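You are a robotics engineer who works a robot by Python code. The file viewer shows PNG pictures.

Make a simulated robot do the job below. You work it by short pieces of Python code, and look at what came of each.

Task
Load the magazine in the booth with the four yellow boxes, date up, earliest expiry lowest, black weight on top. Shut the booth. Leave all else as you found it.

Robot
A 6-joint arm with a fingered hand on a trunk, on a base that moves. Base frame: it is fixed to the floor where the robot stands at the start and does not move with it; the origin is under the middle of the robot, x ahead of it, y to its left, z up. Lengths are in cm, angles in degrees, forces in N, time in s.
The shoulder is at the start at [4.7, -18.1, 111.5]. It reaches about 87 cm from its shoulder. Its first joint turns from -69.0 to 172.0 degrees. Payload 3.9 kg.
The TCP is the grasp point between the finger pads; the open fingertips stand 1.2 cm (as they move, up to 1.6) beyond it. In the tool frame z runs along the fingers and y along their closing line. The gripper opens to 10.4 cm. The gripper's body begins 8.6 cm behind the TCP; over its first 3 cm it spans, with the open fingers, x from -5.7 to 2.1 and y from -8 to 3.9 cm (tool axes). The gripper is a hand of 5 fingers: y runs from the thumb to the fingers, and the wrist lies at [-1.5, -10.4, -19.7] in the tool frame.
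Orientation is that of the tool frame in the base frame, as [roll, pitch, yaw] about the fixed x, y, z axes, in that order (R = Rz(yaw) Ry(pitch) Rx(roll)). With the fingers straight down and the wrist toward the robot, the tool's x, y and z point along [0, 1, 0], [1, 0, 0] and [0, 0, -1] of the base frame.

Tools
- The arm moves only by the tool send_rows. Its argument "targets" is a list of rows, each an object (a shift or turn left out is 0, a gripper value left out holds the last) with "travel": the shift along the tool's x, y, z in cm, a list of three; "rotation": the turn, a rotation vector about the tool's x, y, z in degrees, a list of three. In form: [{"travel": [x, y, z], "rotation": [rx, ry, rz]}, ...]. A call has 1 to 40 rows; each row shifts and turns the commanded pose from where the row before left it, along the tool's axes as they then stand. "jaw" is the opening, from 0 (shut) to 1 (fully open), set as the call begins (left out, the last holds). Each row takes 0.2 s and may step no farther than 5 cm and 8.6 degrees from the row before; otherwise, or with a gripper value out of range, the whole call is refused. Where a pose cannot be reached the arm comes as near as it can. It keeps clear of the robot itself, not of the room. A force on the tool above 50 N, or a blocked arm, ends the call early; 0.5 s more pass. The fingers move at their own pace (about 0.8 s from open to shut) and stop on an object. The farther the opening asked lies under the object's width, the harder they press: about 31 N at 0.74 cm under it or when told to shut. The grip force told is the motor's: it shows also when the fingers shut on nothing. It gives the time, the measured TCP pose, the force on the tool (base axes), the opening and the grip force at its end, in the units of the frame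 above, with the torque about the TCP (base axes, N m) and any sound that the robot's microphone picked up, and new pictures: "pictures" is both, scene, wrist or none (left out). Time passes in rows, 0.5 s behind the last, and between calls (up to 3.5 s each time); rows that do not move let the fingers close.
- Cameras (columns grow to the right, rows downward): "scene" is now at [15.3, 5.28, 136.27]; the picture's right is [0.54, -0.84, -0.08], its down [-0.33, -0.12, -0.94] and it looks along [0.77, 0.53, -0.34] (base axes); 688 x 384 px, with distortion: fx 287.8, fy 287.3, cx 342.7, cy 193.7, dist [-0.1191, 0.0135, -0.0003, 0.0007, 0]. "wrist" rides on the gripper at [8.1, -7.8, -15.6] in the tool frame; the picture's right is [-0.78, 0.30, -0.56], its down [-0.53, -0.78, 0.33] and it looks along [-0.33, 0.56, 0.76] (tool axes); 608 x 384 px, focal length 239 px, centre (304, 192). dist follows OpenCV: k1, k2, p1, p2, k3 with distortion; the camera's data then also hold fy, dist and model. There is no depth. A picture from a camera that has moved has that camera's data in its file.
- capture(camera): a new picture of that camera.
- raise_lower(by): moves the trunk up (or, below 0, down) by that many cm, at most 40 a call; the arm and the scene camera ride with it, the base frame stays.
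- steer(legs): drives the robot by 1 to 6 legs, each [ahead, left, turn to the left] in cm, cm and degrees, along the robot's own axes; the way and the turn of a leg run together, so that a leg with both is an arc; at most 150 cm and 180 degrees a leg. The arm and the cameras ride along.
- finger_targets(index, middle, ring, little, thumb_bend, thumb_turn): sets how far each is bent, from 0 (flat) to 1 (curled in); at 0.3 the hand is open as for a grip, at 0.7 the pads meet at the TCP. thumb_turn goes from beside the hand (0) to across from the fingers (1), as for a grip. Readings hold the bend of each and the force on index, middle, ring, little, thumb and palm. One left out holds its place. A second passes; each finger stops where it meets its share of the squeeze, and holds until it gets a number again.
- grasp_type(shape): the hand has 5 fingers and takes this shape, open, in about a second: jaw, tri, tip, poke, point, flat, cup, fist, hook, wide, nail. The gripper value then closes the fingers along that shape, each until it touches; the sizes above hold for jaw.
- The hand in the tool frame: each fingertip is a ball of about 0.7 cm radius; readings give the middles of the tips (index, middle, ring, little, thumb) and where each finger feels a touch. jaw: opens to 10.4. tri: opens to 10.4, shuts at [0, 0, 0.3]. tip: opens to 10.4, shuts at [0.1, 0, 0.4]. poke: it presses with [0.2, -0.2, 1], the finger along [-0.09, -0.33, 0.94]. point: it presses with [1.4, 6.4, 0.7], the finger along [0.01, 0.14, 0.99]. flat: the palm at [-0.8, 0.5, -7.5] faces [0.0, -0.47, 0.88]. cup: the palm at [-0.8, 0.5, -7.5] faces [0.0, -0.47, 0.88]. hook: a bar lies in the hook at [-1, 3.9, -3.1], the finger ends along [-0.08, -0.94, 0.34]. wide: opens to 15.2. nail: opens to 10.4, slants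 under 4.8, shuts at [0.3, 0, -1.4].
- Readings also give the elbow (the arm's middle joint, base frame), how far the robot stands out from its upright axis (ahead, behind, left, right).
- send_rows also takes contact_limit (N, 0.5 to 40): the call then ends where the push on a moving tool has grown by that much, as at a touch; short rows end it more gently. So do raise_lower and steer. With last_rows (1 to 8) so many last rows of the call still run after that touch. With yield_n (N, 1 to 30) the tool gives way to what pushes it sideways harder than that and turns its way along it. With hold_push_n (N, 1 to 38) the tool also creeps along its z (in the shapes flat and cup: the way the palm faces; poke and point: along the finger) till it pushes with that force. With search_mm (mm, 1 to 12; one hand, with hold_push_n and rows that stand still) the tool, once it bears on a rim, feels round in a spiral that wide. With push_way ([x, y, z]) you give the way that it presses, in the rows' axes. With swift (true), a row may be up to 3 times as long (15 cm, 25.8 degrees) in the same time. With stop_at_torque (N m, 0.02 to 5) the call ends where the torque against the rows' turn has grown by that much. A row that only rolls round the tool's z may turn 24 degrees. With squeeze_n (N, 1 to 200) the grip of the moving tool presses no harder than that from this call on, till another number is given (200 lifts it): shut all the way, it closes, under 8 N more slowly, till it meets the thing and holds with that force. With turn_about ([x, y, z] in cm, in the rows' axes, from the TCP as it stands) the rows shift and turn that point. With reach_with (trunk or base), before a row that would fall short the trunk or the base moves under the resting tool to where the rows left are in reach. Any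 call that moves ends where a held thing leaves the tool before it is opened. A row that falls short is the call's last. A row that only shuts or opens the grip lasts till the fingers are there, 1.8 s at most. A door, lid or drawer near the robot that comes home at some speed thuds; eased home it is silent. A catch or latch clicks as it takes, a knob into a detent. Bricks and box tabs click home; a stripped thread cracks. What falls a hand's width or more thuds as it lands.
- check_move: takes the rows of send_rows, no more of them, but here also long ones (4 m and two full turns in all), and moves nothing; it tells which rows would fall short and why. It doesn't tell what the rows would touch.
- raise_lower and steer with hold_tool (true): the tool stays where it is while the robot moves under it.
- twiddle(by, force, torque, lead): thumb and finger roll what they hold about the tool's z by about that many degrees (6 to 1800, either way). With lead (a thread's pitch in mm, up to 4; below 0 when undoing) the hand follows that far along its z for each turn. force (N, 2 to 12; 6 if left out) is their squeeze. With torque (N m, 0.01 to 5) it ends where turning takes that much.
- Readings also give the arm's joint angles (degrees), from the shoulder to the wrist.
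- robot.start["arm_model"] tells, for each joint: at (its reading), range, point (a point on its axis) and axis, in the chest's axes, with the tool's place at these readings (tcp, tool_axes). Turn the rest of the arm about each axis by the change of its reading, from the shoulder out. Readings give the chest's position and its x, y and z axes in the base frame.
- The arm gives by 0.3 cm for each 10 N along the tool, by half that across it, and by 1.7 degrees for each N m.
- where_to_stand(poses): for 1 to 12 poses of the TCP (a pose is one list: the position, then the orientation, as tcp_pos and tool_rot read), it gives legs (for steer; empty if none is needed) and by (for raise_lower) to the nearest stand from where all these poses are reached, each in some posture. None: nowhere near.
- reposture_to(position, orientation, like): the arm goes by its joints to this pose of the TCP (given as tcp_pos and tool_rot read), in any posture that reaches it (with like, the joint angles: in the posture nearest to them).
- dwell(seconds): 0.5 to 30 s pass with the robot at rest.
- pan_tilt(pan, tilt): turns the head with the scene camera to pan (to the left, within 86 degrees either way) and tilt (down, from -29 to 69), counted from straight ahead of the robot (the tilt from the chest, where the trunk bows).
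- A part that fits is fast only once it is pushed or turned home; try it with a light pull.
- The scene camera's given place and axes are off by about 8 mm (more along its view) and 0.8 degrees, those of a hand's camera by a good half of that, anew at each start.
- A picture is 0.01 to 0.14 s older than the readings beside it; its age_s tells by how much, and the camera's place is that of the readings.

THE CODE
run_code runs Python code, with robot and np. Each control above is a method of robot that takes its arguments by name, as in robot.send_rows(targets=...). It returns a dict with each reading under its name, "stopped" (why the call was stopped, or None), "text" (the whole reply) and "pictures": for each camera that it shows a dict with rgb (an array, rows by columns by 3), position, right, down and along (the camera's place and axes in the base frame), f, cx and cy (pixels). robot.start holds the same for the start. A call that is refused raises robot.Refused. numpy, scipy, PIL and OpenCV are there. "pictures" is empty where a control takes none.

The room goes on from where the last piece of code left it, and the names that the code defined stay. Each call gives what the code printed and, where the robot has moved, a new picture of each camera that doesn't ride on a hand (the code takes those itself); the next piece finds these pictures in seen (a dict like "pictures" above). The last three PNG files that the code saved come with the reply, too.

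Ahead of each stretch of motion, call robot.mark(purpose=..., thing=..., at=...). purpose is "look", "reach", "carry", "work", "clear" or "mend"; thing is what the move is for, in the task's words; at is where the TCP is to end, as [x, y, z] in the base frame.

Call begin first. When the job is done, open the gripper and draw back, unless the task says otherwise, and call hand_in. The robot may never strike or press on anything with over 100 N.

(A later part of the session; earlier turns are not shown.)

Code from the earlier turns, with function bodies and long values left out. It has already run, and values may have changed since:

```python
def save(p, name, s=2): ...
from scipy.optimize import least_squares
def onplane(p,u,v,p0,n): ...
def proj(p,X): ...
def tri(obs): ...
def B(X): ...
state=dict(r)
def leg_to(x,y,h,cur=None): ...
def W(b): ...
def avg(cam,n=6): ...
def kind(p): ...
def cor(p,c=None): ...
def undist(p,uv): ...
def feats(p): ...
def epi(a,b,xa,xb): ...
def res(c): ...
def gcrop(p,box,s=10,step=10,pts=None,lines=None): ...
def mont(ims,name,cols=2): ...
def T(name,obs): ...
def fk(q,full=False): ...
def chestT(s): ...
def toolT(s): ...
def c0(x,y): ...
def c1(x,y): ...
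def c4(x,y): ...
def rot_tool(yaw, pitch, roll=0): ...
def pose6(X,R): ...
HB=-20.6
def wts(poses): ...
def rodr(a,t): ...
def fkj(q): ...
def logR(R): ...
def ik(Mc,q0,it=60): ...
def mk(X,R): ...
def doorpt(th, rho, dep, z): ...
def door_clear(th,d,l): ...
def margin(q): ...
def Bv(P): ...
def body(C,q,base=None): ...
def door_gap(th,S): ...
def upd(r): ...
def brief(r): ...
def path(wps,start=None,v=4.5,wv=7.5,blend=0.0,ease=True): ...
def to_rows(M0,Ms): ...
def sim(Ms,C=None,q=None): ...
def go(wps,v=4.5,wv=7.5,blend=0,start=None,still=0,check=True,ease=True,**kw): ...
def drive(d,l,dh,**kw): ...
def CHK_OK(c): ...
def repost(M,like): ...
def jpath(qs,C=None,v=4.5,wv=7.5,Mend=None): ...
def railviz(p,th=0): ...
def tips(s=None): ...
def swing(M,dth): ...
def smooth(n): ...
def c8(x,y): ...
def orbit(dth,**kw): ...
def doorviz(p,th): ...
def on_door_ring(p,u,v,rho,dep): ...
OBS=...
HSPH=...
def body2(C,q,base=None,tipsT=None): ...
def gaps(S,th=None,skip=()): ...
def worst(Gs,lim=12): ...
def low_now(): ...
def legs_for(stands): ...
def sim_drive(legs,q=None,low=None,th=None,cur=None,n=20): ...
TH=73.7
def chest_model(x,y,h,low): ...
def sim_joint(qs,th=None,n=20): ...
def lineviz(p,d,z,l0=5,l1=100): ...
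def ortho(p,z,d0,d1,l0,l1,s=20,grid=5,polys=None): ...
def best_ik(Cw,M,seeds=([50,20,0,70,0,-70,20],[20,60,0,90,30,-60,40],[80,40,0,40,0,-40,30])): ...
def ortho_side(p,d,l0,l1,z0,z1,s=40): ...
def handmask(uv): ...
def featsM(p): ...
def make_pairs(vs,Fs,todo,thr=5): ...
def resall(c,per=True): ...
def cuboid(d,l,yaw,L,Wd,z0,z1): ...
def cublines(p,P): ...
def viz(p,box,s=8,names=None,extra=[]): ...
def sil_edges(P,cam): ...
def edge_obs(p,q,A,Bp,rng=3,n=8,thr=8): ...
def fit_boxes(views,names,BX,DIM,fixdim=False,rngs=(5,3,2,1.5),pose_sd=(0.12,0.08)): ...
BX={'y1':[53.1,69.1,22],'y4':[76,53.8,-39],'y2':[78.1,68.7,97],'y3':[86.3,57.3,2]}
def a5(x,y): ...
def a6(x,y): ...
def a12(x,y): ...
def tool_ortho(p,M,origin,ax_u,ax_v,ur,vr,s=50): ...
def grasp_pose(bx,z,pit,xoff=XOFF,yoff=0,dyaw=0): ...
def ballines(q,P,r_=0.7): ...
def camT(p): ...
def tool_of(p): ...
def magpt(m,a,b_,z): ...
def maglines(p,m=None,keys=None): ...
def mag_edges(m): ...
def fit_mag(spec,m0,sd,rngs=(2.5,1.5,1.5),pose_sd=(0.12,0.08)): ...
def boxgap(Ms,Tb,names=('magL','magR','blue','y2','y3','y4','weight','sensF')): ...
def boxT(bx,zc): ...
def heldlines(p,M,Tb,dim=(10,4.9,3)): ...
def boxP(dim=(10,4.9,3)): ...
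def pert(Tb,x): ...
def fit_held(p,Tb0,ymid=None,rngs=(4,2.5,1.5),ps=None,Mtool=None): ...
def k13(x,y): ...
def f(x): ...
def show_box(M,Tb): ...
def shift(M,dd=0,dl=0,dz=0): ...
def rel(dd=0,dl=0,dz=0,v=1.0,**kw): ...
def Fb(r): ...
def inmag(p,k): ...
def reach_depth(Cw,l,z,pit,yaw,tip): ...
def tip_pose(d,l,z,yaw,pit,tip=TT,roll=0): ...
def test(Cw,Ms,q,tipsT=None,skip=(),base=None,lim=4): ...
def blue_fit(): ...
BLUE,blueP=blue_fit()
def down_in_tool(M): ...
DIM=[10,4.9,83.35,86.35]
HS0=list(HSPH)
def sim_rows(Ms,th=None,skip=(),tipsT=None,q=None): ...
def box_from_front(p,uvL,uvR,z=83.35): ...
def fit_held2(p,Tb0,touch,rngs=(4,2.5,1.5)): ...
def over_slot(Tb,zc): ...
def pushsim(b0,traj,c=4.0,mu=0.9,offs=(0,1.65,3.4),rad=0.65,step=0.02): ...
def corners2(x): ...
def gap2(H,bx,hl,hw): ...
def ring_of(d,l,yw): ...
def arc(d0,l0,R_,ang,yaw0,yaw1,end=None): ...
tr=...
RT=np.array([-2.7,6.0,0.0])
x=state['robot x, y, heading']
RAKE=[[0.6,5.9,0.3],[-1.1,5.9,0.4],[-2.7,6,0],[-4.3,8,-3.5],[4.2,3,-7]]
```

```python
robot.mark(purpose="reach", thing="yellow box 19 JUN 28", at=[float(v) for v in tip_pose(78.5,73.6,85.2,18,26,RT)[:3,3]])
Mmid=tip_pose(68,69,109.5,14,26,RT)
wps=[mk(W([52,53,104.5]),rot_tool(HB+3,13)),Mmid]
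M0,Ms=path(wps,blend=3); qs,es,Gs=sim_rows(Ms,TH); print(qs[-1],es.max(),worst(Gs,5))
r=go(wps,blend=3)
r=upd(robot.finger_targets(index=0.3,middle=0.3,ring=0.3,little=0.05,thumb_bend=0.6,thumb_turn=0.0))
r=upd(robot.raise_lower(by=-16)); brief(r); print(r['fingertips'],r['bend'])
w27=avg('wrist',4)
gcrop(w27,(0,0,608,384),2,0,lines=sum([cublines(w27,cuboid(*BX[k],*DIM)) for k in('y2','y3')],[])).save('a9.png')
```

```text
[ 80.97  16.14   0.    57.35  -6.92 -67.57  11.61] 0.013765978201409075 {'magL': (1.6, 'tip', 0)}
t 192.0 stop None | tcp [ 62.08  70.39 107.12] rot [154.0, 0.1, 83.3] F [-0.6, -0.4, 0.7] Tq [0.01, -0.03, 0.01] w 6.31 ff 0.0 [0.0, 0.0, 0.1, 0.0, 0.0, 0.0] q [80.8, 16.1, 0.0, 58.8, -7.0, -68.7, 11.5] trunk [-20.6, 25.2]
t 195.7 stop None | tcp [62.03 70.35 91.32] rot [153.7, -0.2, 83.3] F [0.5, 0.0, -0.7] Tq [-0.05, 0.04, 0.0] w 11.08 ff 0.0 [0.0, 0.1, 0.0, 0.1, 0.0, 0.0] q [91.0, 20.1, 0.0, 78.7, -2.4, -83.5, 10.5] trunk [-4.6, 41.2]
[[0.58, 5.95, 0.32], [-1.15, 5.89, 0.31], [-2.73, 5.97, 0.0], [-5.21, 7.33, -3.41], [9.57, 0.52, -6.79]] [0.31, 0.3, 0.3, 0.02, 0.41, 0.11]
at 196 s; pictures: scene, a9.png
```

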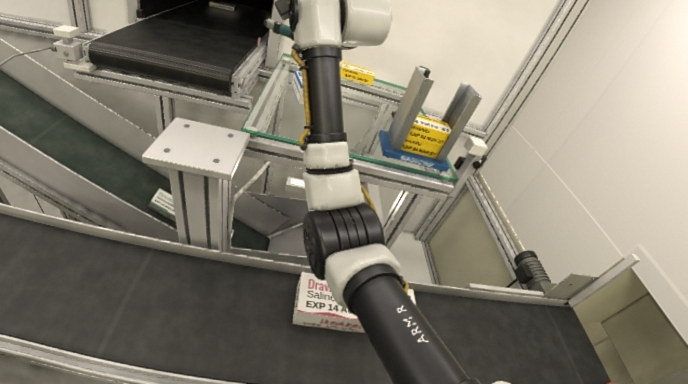

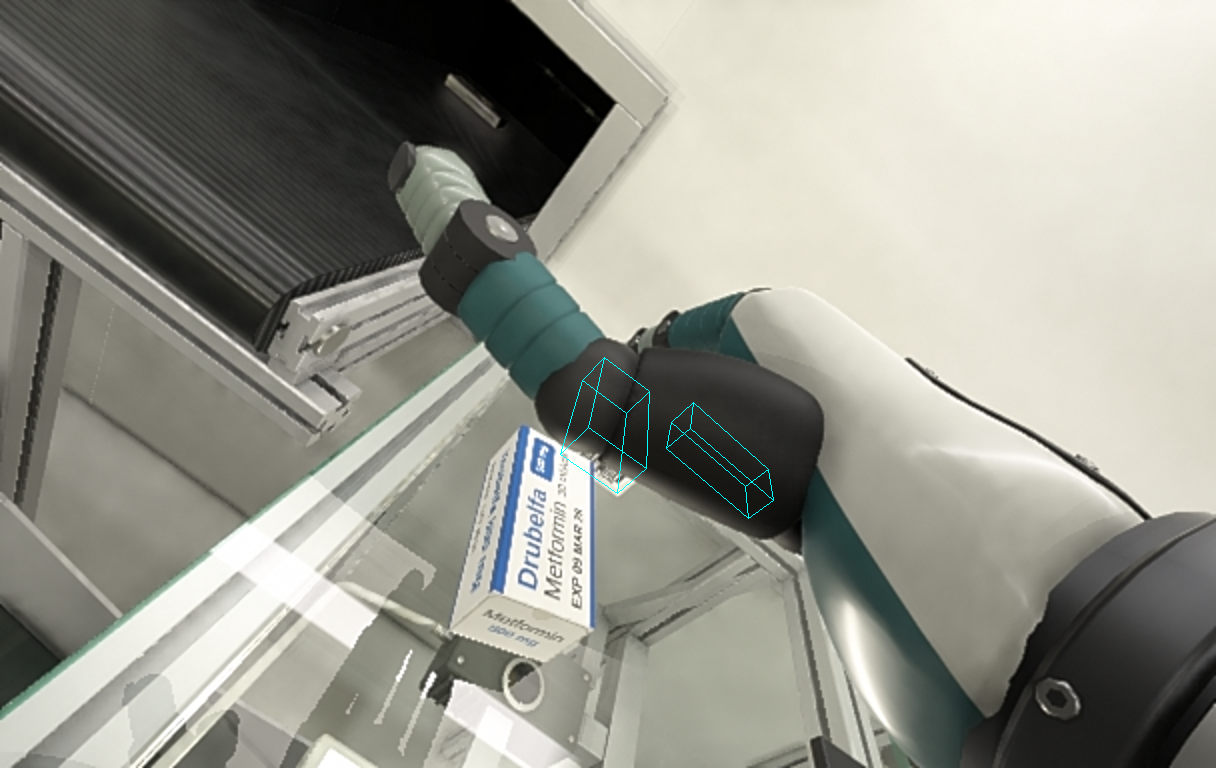

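```python
import inspect
print(brief(state) if callable(brief) else '')
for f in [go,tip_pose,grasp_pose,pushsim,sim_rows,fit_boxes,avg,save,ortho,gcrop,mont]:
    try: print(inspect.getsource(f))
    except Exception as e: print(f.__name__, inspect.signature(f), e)
print(BX, BLUE, list(OBS.keys()))
```

```text
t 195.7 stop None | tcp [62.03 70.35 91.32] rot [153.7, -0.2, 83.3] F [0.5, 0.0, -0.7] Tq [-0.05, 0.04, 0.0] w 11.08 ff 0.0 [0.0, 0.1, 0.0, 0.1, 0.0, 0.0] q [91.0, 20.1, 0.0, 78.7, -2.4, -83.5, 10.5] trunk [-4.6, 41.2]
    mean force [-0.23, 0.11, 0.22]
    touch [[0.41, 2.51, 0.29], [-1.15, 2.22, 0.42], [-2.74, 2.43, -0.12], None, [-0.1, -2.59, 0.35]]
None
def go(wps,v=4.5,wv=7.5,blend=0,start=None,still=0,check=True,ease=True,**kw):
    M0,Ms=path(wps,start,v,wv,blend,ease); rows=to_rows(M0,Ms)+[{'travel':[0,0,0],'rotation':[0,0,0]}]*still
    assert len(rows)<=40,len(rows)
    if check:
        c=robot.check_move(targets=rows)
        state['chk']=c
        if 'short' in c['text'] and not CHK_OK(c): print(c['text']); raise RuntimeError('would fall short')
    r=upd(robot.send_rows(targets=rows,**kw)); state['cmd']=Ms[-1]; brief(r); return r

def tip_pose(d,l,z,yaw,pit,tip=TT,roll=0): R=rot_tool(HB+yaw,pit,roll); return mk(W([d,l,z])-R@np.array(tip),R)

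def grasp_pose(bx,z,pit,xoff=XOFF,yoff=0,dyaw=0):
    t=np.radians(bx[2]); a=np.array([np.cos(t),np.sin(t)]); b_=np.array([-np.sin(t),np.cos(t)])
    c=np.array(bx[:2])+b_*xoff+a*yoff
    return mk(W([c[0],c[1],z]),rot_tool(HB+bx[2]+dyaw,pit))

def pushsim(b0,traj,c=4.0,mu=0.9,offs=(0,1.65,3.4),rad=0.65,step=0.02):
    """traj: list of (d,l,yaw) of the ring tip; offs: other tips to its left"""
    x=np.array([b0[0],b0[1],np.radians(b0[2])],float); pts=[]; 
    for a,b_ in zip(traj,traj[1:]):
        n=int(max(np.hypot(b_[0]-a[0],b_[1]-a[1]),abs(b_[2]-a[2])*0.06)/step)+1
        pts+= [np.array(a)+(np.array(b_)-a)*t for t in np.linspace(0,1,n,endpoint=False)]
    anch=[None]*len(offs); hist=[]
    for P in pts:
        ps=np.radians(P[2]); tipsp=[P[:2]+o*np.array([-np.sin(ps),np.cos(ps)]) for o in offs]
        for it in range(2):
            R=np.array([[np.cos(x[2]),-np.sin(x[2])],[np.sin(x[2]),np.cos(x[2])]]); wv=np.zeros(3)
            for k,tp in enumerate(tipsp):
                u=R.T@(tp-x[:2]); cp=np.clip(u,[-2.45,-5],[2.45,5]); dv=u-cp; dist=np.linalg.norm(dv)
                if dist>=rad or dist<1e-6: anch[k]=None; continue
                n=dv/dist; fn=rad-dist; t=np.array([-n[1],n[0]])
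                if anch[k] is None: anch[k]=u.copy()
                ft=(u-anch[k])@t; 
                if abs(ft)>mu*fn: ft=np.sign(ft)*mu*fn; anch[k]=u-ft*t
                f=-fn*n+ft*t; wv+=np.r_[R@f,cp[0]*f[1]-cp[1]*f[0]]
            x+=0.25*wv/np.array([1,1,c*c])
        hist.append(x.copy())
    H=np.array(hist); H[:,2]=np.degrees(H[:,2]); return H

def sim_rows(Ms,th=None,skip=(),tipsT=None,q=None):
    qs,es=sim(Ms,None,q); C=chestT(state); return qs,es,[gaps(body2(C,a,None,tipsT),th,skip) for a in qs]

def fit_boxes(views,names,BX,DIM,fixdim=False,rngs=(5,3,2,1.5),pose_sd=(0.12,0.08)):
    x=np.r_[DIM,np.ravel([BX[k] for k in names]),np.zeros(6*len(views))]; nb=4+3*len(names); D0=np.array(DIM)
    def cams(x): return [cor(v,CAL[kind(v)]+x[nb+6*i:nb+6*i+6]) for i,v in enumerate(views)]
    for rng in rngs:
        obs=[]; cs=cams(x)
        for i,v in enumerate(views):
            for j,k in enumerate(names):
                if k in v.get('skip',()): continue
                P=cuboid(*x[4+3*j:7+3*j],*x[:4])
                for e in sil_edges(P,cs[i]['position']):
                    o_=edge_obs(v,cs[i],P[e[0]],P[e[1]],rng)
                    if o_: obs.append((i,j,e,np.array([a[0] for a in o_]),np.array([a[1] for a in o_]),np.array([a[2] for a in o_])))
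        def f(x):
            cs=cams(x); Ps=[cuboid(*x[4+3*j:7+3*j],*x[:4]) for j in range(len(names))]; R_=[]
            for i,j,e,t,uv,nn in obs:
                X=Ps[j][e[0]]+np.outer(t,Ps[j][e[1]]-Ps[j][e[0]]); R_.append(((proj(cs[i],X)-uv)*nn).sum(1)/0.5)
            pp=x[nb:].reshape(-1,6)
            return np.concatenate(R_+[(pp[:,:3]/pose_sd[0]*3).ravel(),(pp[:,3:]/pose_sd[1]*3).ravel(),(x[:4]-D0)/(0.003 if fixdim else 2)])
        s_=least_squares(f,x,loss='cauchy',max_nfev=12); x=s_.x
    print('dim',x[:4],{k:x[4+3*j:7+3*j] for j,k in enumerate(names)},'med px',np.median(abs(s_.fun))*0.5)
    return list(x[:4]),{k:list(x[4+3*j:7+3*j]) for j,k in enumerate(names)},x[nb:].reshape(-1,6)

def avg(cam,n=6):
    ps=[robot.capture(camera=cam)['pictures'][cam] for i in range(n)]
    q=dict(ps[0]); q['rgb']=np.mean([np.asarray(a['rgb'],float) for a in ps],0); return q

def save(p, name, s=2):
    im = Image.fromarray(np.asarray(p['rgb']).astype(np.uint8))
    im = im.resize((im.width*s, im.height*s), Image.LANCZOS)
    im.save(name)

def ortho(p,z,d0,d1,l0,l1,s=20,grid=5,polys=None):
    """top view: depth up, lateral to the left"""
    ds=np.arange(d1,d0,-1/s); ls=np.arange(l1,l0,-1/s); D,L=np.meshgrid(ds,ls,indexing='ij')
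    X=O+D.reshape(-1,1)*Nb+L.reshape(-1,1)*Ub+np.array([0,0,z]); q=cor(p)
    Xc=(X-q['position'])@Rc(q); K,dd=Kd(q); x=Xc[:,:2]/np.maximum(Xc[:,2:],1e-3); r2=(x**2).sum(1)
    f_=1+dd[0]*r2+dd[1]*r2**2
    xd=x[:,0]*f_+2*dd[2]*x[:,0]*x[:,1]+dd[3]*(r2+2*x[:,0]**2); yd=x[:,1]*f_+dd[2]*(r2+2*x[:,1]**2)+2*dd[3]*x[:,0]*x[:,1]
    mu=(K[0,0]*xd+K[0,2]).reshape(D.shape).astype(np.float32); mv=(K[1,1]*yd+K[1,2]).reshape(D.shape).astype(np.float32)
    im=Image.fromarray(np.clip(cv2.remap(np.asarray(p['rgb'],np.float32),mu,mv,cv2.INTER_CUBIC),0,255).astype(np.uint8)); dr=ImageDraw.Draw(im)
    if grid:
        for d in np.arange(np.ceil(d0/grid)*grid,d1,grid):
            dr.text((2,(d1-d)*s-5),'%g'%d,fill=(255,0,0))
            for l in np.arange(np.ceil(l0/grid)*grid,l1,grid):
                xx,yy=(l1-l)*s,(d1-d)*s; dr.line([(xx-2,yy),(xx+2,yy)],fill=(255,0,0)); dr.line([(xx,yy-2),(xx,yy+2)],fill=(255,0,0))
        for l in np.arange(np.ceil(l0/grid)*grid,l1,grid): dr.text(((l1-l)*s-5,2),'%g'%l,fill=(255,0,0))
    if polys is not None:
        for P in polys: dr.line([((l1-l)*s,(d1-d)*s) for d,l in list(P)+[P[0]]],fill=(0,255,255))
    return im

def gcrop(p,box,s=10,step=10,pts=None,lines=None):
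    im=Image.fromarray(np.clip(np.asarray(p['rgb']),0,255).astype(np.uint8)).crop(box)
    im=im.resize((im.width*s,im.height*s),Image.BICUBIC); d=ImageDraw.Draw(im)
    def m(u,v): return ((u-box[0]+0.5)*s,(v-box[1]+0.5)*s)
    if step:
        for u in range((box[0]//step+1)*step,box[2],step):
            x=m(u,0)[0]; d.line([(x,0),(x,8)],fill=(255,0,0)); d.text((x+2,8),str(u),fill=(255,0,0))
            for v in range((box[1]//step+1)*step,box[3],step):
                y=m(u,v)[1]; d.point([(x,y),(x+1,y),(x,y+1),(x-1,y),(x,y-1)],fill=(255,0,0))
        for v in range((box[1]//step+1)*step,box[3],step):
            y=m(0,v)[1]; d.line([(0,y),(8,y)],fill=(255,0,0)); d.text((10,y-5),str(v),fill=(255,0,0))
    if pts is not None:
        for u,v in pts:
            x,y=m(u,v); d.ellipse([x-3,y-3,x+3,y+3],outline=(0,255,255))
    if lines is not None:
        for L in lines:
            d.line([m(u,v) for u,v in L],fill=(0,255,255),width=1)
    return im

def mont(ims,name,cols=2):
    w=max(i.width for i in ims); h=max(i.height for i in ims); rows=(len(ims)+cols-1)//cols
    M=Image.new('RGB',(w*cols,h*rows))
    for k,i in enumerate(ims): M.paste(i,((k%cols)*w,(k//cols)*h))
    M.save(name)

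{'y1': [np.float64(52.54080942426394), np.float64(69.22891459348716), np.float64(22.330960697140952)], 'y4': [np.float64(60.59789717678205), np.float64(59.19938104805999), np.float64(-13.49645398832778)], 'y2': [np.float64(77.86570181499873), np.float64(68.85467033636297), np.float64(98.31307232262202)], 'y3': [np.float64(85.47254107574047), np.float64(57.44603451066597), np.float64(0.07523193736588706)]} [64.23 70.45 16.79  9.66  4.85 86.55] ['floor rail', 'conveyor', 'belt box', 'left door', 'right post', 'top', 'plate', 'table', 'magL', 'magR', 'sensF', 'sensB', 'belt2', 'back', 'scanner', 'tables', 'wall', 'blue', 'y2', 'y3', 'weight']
at 196 s; pictures: none, as the robot has not moved
```

```python
ps=avg('scene',6); pw=avg('wrist',6)
save(ps,'c_s.png',2); save(pw,'c_w.png',2)
def bpoly(b,L=10,Wd=4.9):
    t=np.radians(b[2]); a=np.array([np.cos(t),np.sin(t)]); c=np.array([-np.sin(t),np.cos(t)])
    return [tuple(np.array(b[:2])+sa*a*Wd/2+sc*c*L/2) for sa,sc in [(1,1),(1,-1),(-1,-1),(-1,1)]]
im=ortho(pw,86.35,55,95,45,85,s=18,polys=[bpoly(BX['y2']),bpoly(BX['y3']),bpoly(BLUE[:3],9.7,4.85)]); im.save('c_o.png')
print({k:v for k,v in OBS.items()})
```

```text
{'floor rail': ([4.9, -5, 0], [10, 210, 7]), 'conveyor': ([6, -5, 54], [33, 200, 65]), 'belt box': ([21, 41.5, 60], [29, 64.5, 68]), 'left door': ([-1, 103.2, 0], [4, 212, 158]), 'right post': ([-1, -11, 0], [9, 1, 158]), 'top': ([-1, -11, 149], [100, 212, 158]), 'plate': ([33, 77, 0], [47, 92, 83]), 'table': ([44.5, 36, 75], [92, 79.5, 83.4]), 'magL': ([46.3, 50.3, 82], [53.5, 52.3, 99.7]), 'magR': ([46.3, 40.4, 82], [53.5, 42.5, 99.7]), 'sensF': ([43, 32, 75], [50, 37, 90]), 'sensB': ([86, 33, 75], [92, 39, 92]), 'belt2': ([66, 84, 70], [100, 118, 84.5]), 'back': ([96, -11, 0], [100, 212, 158]), 'scanner': ([15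, 103, 115], [45, 135, 150]), 'tables': ([-330, -55, 0], [-175, 5, 78]), 'wall': ([-400, -60, 0], [100, -53, 250]), 'blue': ([59, 66, 82], [70.5, 74.5, np.float64(86.6495928384886)]), 'y2': ([72, 65, 82], [83.5, 72, 86.5]), 'y3': ([83.5, 52, 82], [89, 62.5, 86.5]), 'weight': ([56.5, 43.3, 82], [67, 48.4, 87])}
at 196 s; pictures: c_s.png, c_w.png, c_o.png
```

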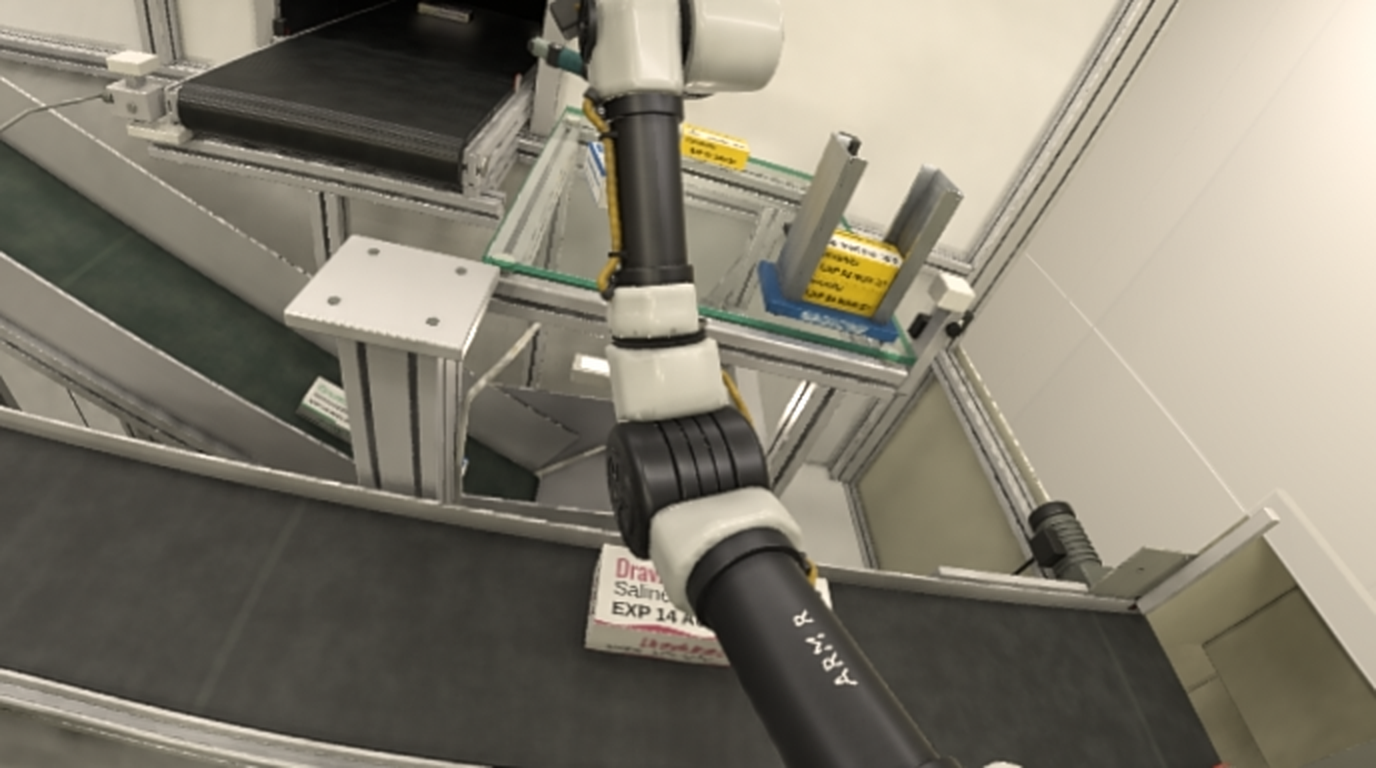

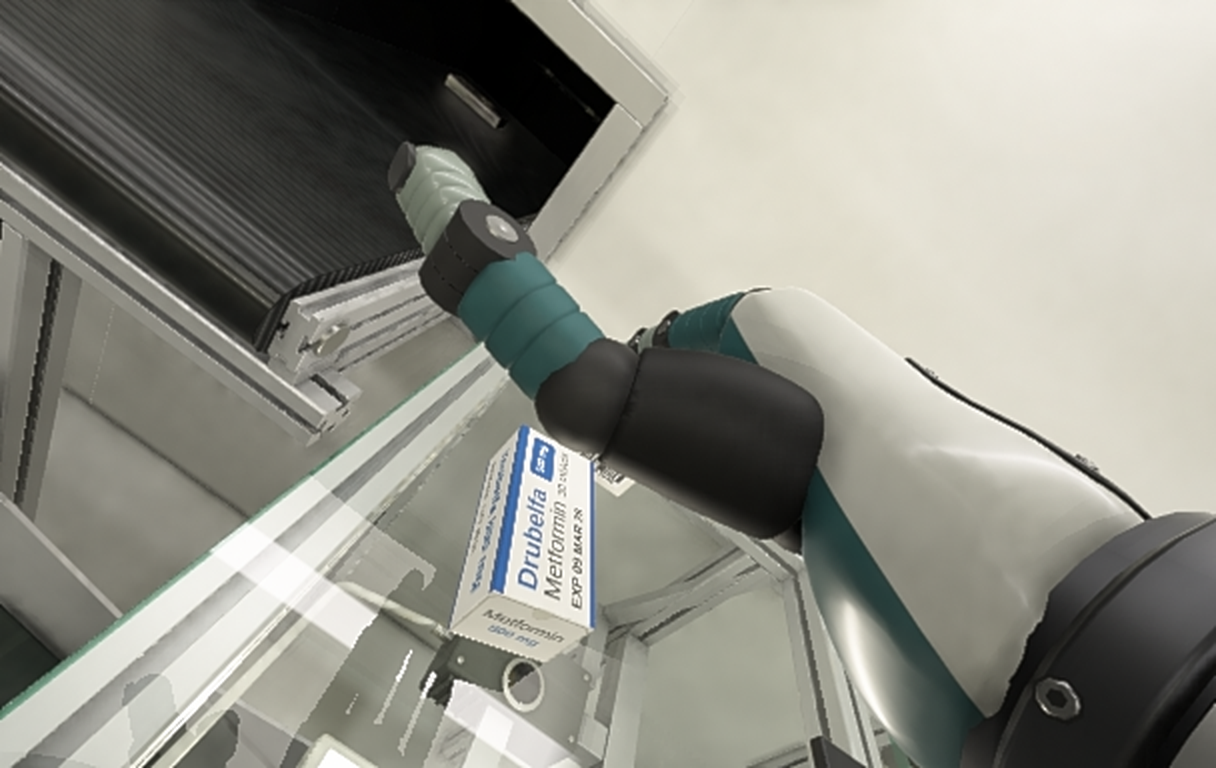

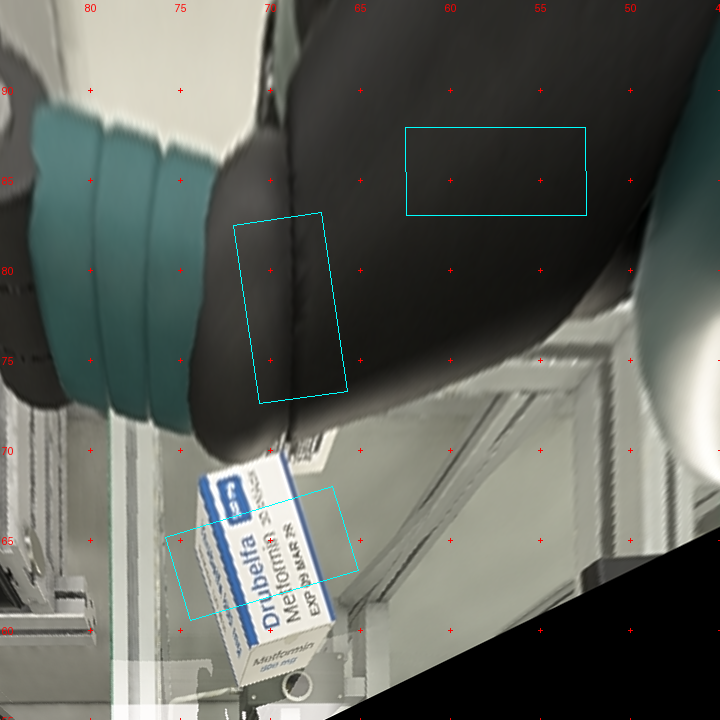

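```python
A0=tip_pose(78.5,73.6,88.2,18,26,RT); A1=tip_pose(78.5,73.6,85.2,18,26,RT); A2=tip_pose(78.5,71.8,85.2,18,26,RT); A3=tip_pose(72,58,85.2,0,20,RT)
M0,Ms=path([A0,A1,A2,A3],None,2.0,7.5,0,False)
qs,es,Gs=sim_rows(Ms,TH)
print(len(Ms),np.round(np.max(es,0),2) if np.ndim(es)>1 else np.round(max(es),2)); print(worst(Gs,4))
for i in range(0,len(Ms),2): print(i,np.round(Bv(Ms[i][:3,3]),1),np.round(qs[i]),{k:v for k,v in Gs[i].items() if v[0]<2.5})
for c in (3.2,4.0):
  for mu in (0.5,0.9,1.3):
    H=pushsim(BX['y2'],[(78.5,73.6,18),(78.5,71.8,18),(72,58,0)],c,mu); print(c,mu,np.round(H[-1],1),'blue gap',gap2(H,[BLUE[0],BLUE[1],BLUE[2]+90],4.85,2.43),'y3 gap',gap2(H,BX['y3'],5,2.45))
```

```text
16 0.02
{'blue': (0.9, 'hand', 8), 'y2': (-0.8, 'tip', 8), 'table': (0.7, 'tip', 8), 'magL': (2.1, 'wrist', 15)}
0 [[63.6 71.  90.4]] [ 92.  20.   0.  73.  -2. -79.  10.] {}
2 [[66.8 72.2 88.7]] [ 95.  20.   0.  62.  -1. -70.   9.] {}
4 [[70.1 73.5 86.9]] [101.  19.   0.  47.  -1. -60.   7.] {'y2': (2.3, 'tip')}
6 [[72.5 74.5 84.7]] [108.  18.   0.  28.  -2. -48.   5.] {'y2': (1.0, 'tip')}
8 [[72.5 72.7 82.6]] [102.  20.   0.  35.   1. -50.   4.] {'table': (0.7, 'tip'), 'blue': (0.9, 'hand'), 'y2': (-0.8, 'tip')}
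10 [[70.8 69.3 82.7]] [ 95.  23.   0.  50.  -1. -60.  10.] {'table': (0.7, 'tip'), 'blue': (1.2, 'hand'), 'y2': (-0.8, 'tip')}
12 [[69.  65.9 82.9]] [ 90.  25.   0.  59.  -2. -68.  14.] {'table': (0.7, 'tip'), 'blue': (1.4, 'hand'), 'y2': (-0.8, 'tip')}
14 [[67.2 62.4 83.1]] [ 87.  28.   0.  66.  -3. -75.  18.] {'table': (0.7, 'tip'), 'blue': (2.1, 'hand'), 'y2': (1.0, 'tip')}
3.2 0.5 [ 77.   59.4 142.3] blue gap 2.6 y3 gap 0.9
3.2 0.9 [ 75.3  57.3 142.8] blue gap 2.5 y3 gap 1.4
3.2 1.3 [ 74.9  56.8 146.3] blue gap 2.5 y3 gap 1.4
4.0 0.5 [ 76.6  58.2 135.3] blue gap 2.6 y3 gap 1.1
4.0 0.9 [ 74.1  55.7 130.4] blue gap 2.5 y3 gap 1.5
4.0 1.3 [ 73.5  55.2 133.3] blue gap 2.5 y3 gap 1.5
at 196 s; pictures: none, as the robot has not moved
```

```python
robot.mark(purpose='reach',thing='yellow box 19 JUN 28',at=[float(x) for x in A1[:3,3]])
r=go([tip_pose(78.3,73.7,88.0,18,26,RT)],v=3.5)
r=go([A1],v=0.8,start=state['cmd'],contact_limit=3,pictures='both')
print(np.round(Bv(tips()),1) if callable(tips) else '')
save(r['pictures']['wrist'],'d_w.png',2); save(r['pictures']['scene'],'d_s.png',2)
```

```text
t 197.2 stop None | tcp [72.69 74.73 85.1 ] rot [154.3, -0.1, 87.3] F [0.1, -0.5, 0.0] Tq [0.02, -0.01, 0.03] w 11.14 ff 0.1 [0.1, 0.1, 0.0, 0.1, 0.1, 0.0] q [108.0, 17.9, 0.0, 29.0, -3.0, -49.7, 5.4] trunk [-4.6, 41.2]
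t 199.5 stop None | tcp [72.68 74.51 82.23] rot [154.2, 0.1, 87.2] F [-0.4, 0.1, -0.4] Tq [0.03, 0.01, -0.01] w 11.13 ff 0.1 [0.0, 0.1, 0.0, 0.0, 0.0, 0.0] q [103.0, 18.3, 0.0, 33.4, -1.9, -49.2, 6.0] trunk [-4.6, 41.2]
[[77.7 76.8 84.5]
 [78.2 75.1 84.5]
 [78.6 73.6 84.8]
 [79.1 71.1 88.5]
 [67.5 82.9 88.6]]
at 200 s; pictures: scene, d_w.png, d_s.png
```

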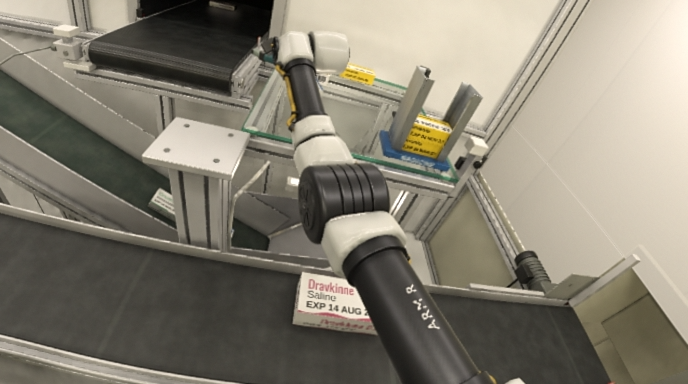

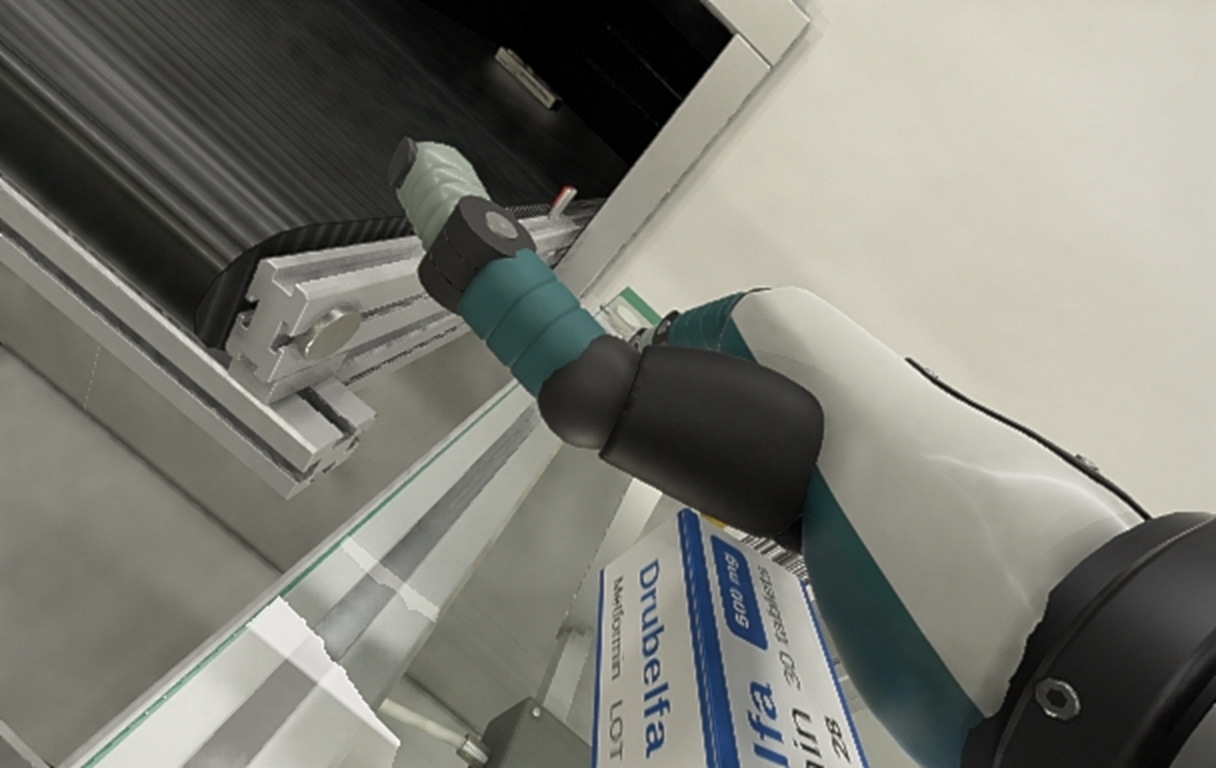

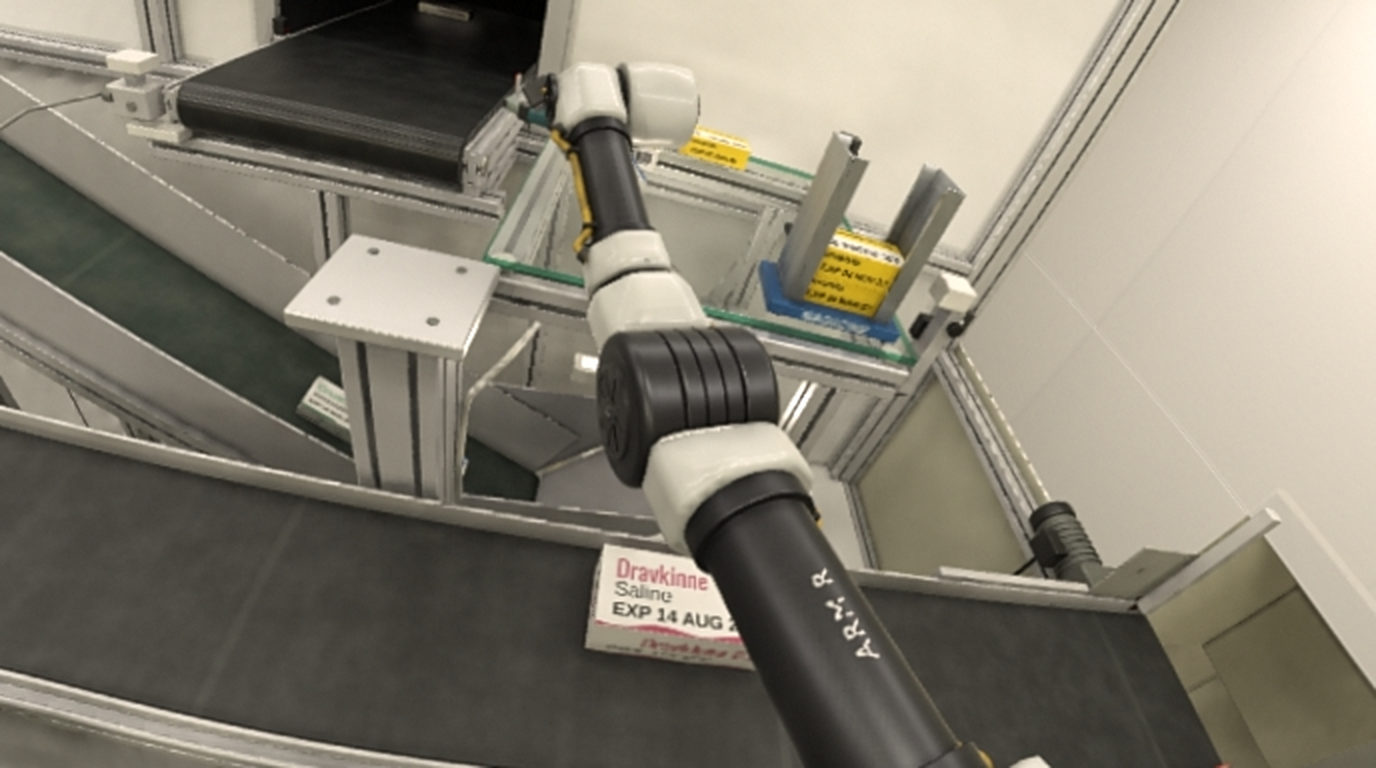

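```python
A2=tip_pose(78.5,71.8,85.3,18,26,RT); A3=tip_pose(72,58,85.3,0,20,RT)
robot.mark(purpose='work',thing='yellow box 19 JUN 28',at=[float(x) for x in A3[:3,3]])
r=go([A2,A3],v=0.8,start=state['cmd'],blend=0.8,contact_limit=5,pictures='both')
print(np.round(Bv(tips()),1))
save(r['pictures']['wrist'],'e_w.png',2); save(r['pictures']['scene'],'e_s.png',2)
```

```text
t 206.2 stop None | tcp [66.31 60.65 82.95] rot [160.1, 0.1, 69.4] F [0.4, -0.2, 1.1] Tq [-0.02, -0.02, 0.01] w 11.13 ff 0.0 [0.0, 0.2, 0.1, 0.0, 0.1, 0.1] q [84.7, 28.7, 0.0, 71.1, -3.8, -79.3, 19.8] trunk [-4.6, 41.2]
[[72.  61.2 84.7]
 [72.  59.5 84.7]
 [72.  58.  84.8]
 [72.  55.5 88.7]
 [64.6 70.3 89.5]]
at 206 s; pictures: scene, e_w.png, e_s.png
```

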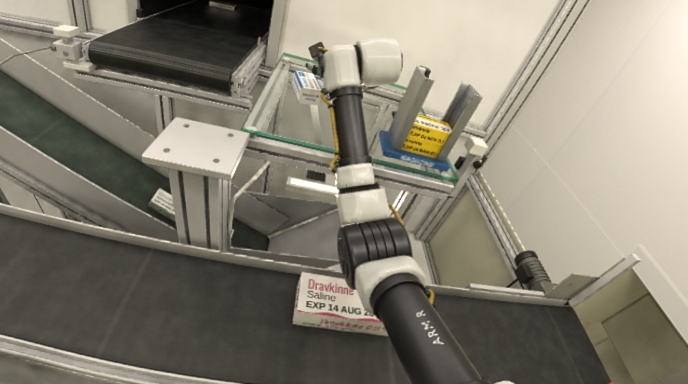

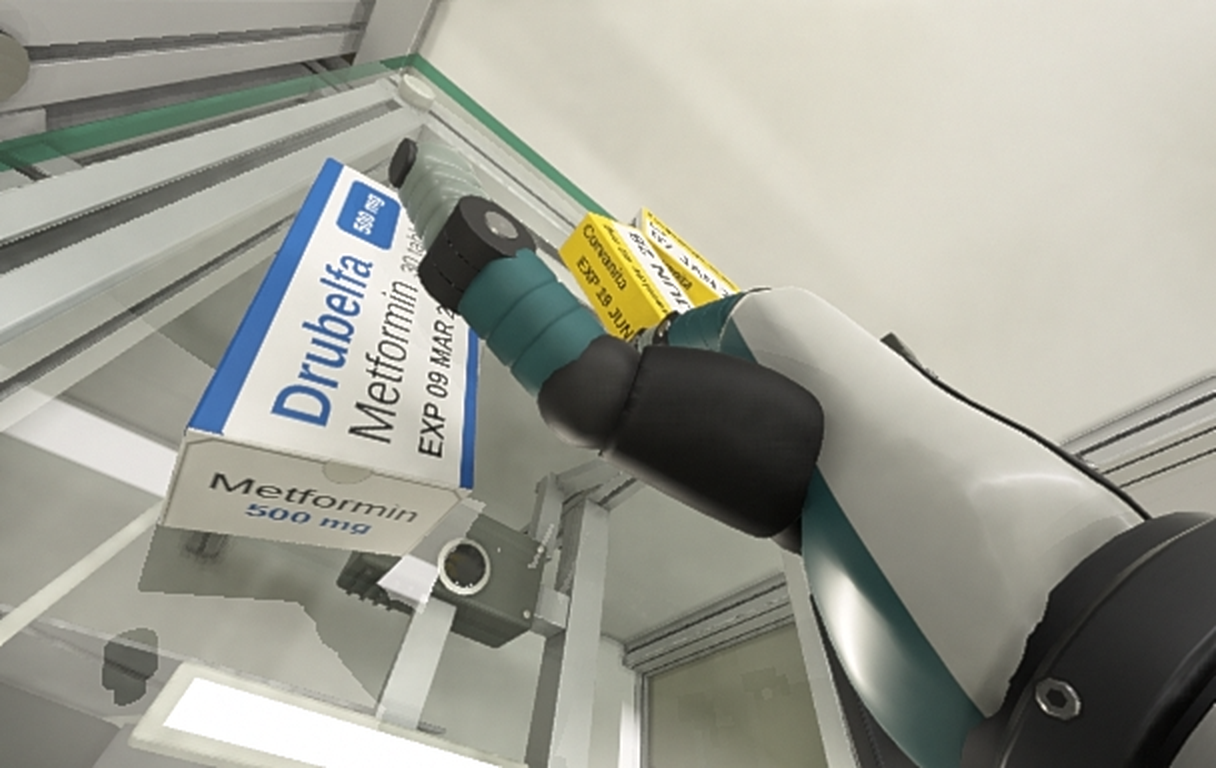

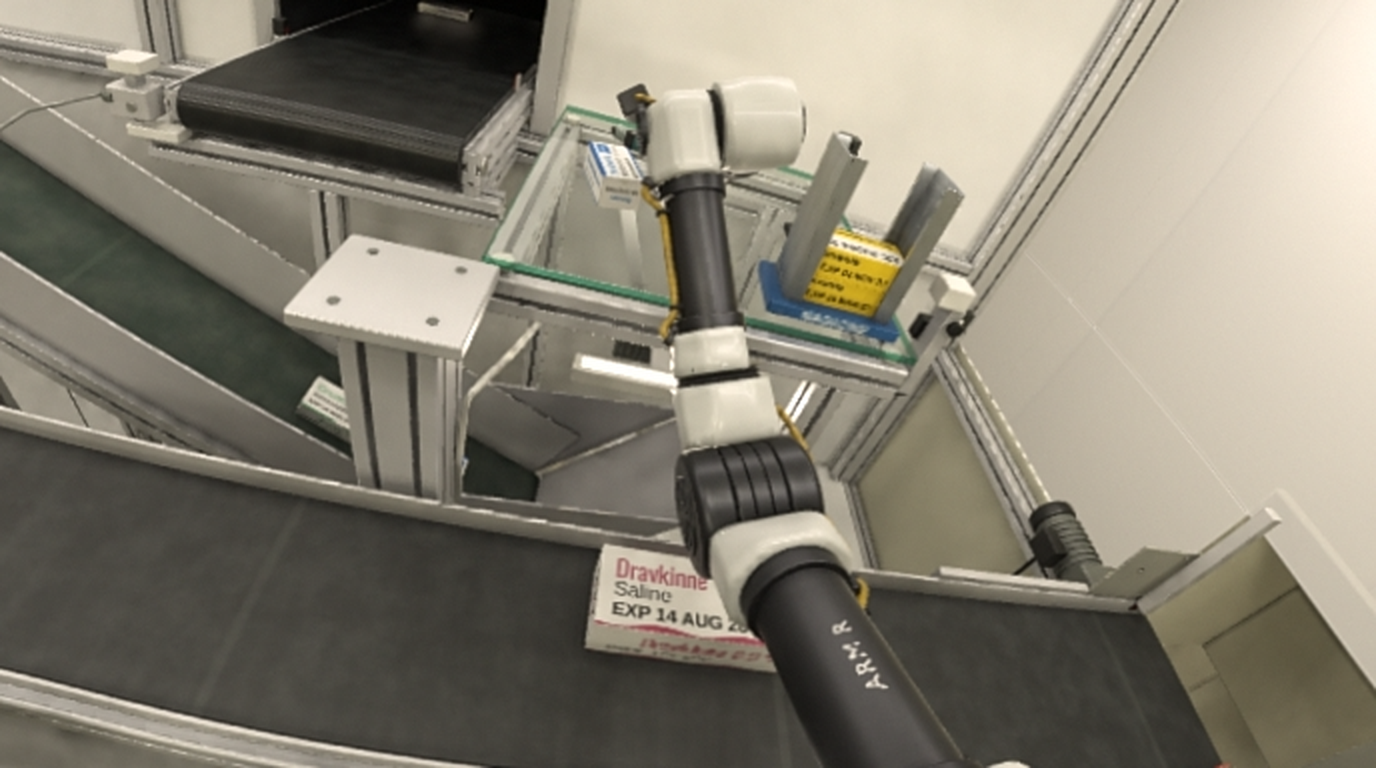

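```python
pw=avg('wrist',6)
gcrop(pw,(265,90,395,190),10).save('f_c.png')
```

```text
at 206 s; pictures: f_c.png
```

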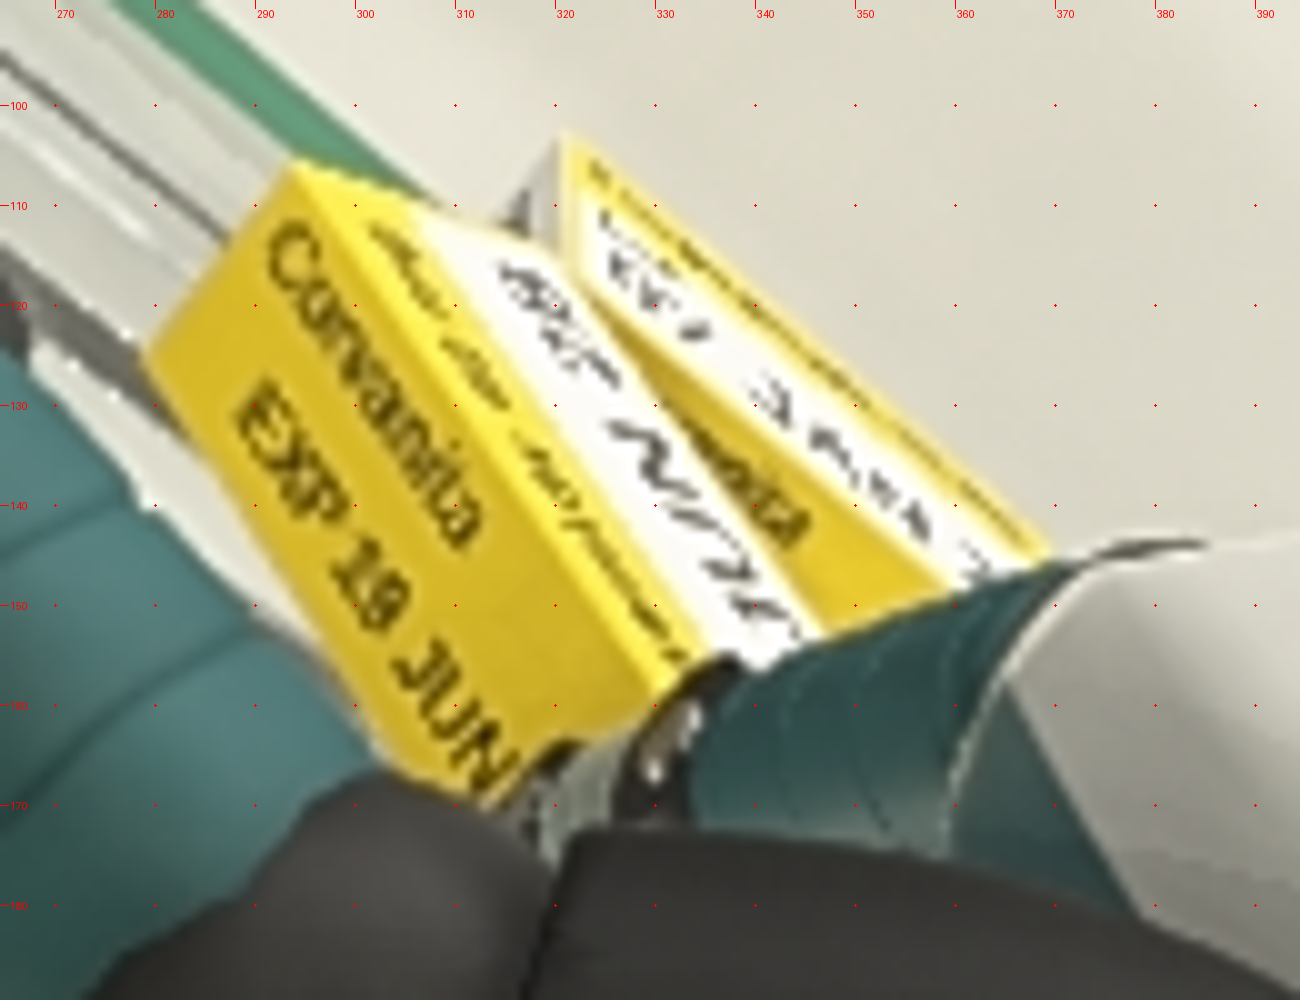

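```python
cw=cor(pw)
pts={0:(278.3,125.2),4:(293.8,105.2),7:(319.5,114.0)}
def res(x):
    P=cuboid(*x,*DIM); uv=proj(cw,P); R_=[uv[k]-np.array(v) for k,v in pts.items()]
    # points along the top front edge (4->5) and bottom front edge (0->1), top back edge (7->6)
    for (a,b_),u in [((4,5),(329.5,158.5)),((0,1),(302,164.5)),((7,6),(347,153))]:
        t=uv[b_]-uv[a]; t/=np.linalg.norm(t); R_.append([np.cross(t,np.array(u)-uv[a])])
    return np.concatenate(R_)
s_=least_squares(res,[77,62,-30]); print(s_.x,np.round(s_.fun,1))
b2=list(s_.x)
gcrop(pw,(265,90,415,220),8,lines=cublines(pw,cuboid(*b2,*DIM))+cublines(pw,cuboid(*BX['y3'],*DIM))).save('f_c2.png')
print(np.round(Bv(cuboid(*b2,*DIM)),1)[:4])
```

```text
[ 78.22  60.94 -45.8 ] [-0.1 -0.1  0.  -0.  -0.2  0.3  0.   0.4 -0.3]
[[80.1 66.2 83.4]
 [72.9 59.2 83.4]
 [76.3 55.7 83.4]
 [83.5 62.7 83.4]]
at 206 s; pictures: f_c2.png
```

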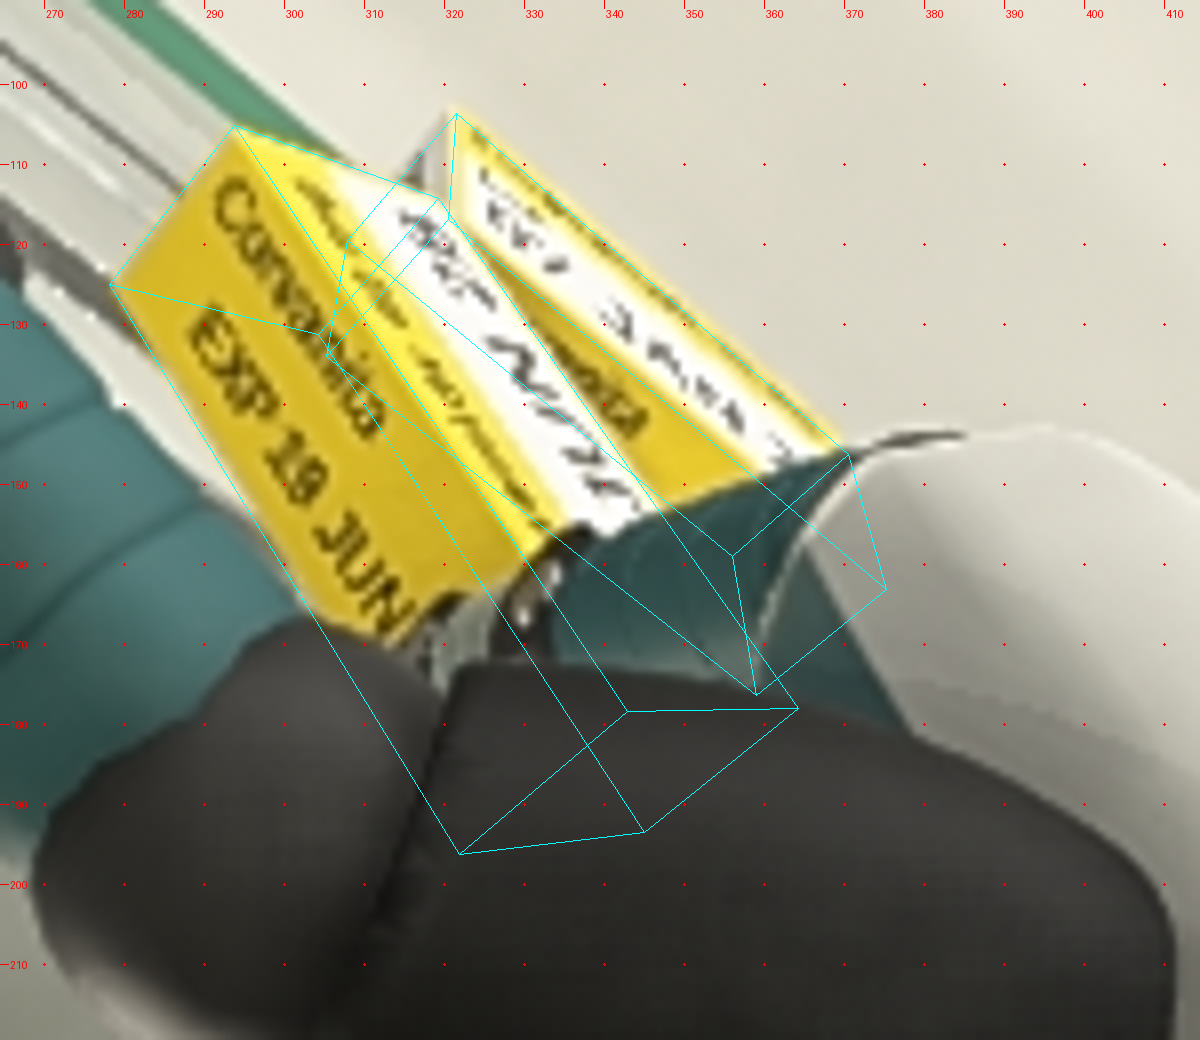

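```python
BX['y2']=b2
OBS['y2']=([72.9,55.7,82],[83.5,66.2,86.4])
PT=np.array([-0.25,5.92,0.35])
for yw0,yw1,p0,p1 in [(-30,-5,28,22),(-20,5,28,22),(-35,-10,28,20),(-25,0,30,25)]:
    up=tip_pose(71.3,59.8,89,0,21,PT); D0=tip_pose(78.0,60.9,88.8,yw0,p0,PT); D1=tip_pose(78.0,60.9,86.9,yw0,p0,PT); D2=tip_pose(60.6,59.3,86.9,yw1,p1,PT)
    M0,Ms=path([up,D0,D1,D2],None,2.0,7.5,0,False)
    qs,es,Gs=sim_rows(Ms,TH,skip=('y2',))
    print(yw0,len(Ms),np.round(max(es),2),worst(Gs,4)); print('  ',np.round(qs[7]),np.round(qs[-1]))
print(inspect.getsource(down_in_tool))
print(state.keys())
```

```text
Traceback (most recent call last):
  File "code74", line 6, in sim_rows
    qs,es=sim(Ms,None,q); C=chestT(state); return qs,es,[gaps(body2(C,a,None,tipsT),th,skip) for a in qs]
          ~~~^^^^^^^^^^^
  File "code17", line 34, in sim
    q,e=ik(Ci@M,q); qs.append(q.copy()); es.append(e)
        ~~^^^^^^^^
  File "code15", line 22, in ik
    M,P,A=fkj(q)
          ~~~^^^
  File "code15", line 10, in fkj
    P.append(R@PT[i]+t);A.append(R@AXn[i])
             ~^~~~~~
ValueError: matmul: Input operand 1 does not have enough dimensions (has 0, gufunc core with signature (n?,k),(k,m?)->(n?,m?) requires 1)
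at 206 s; pictures: none, as the robot has not moved
```

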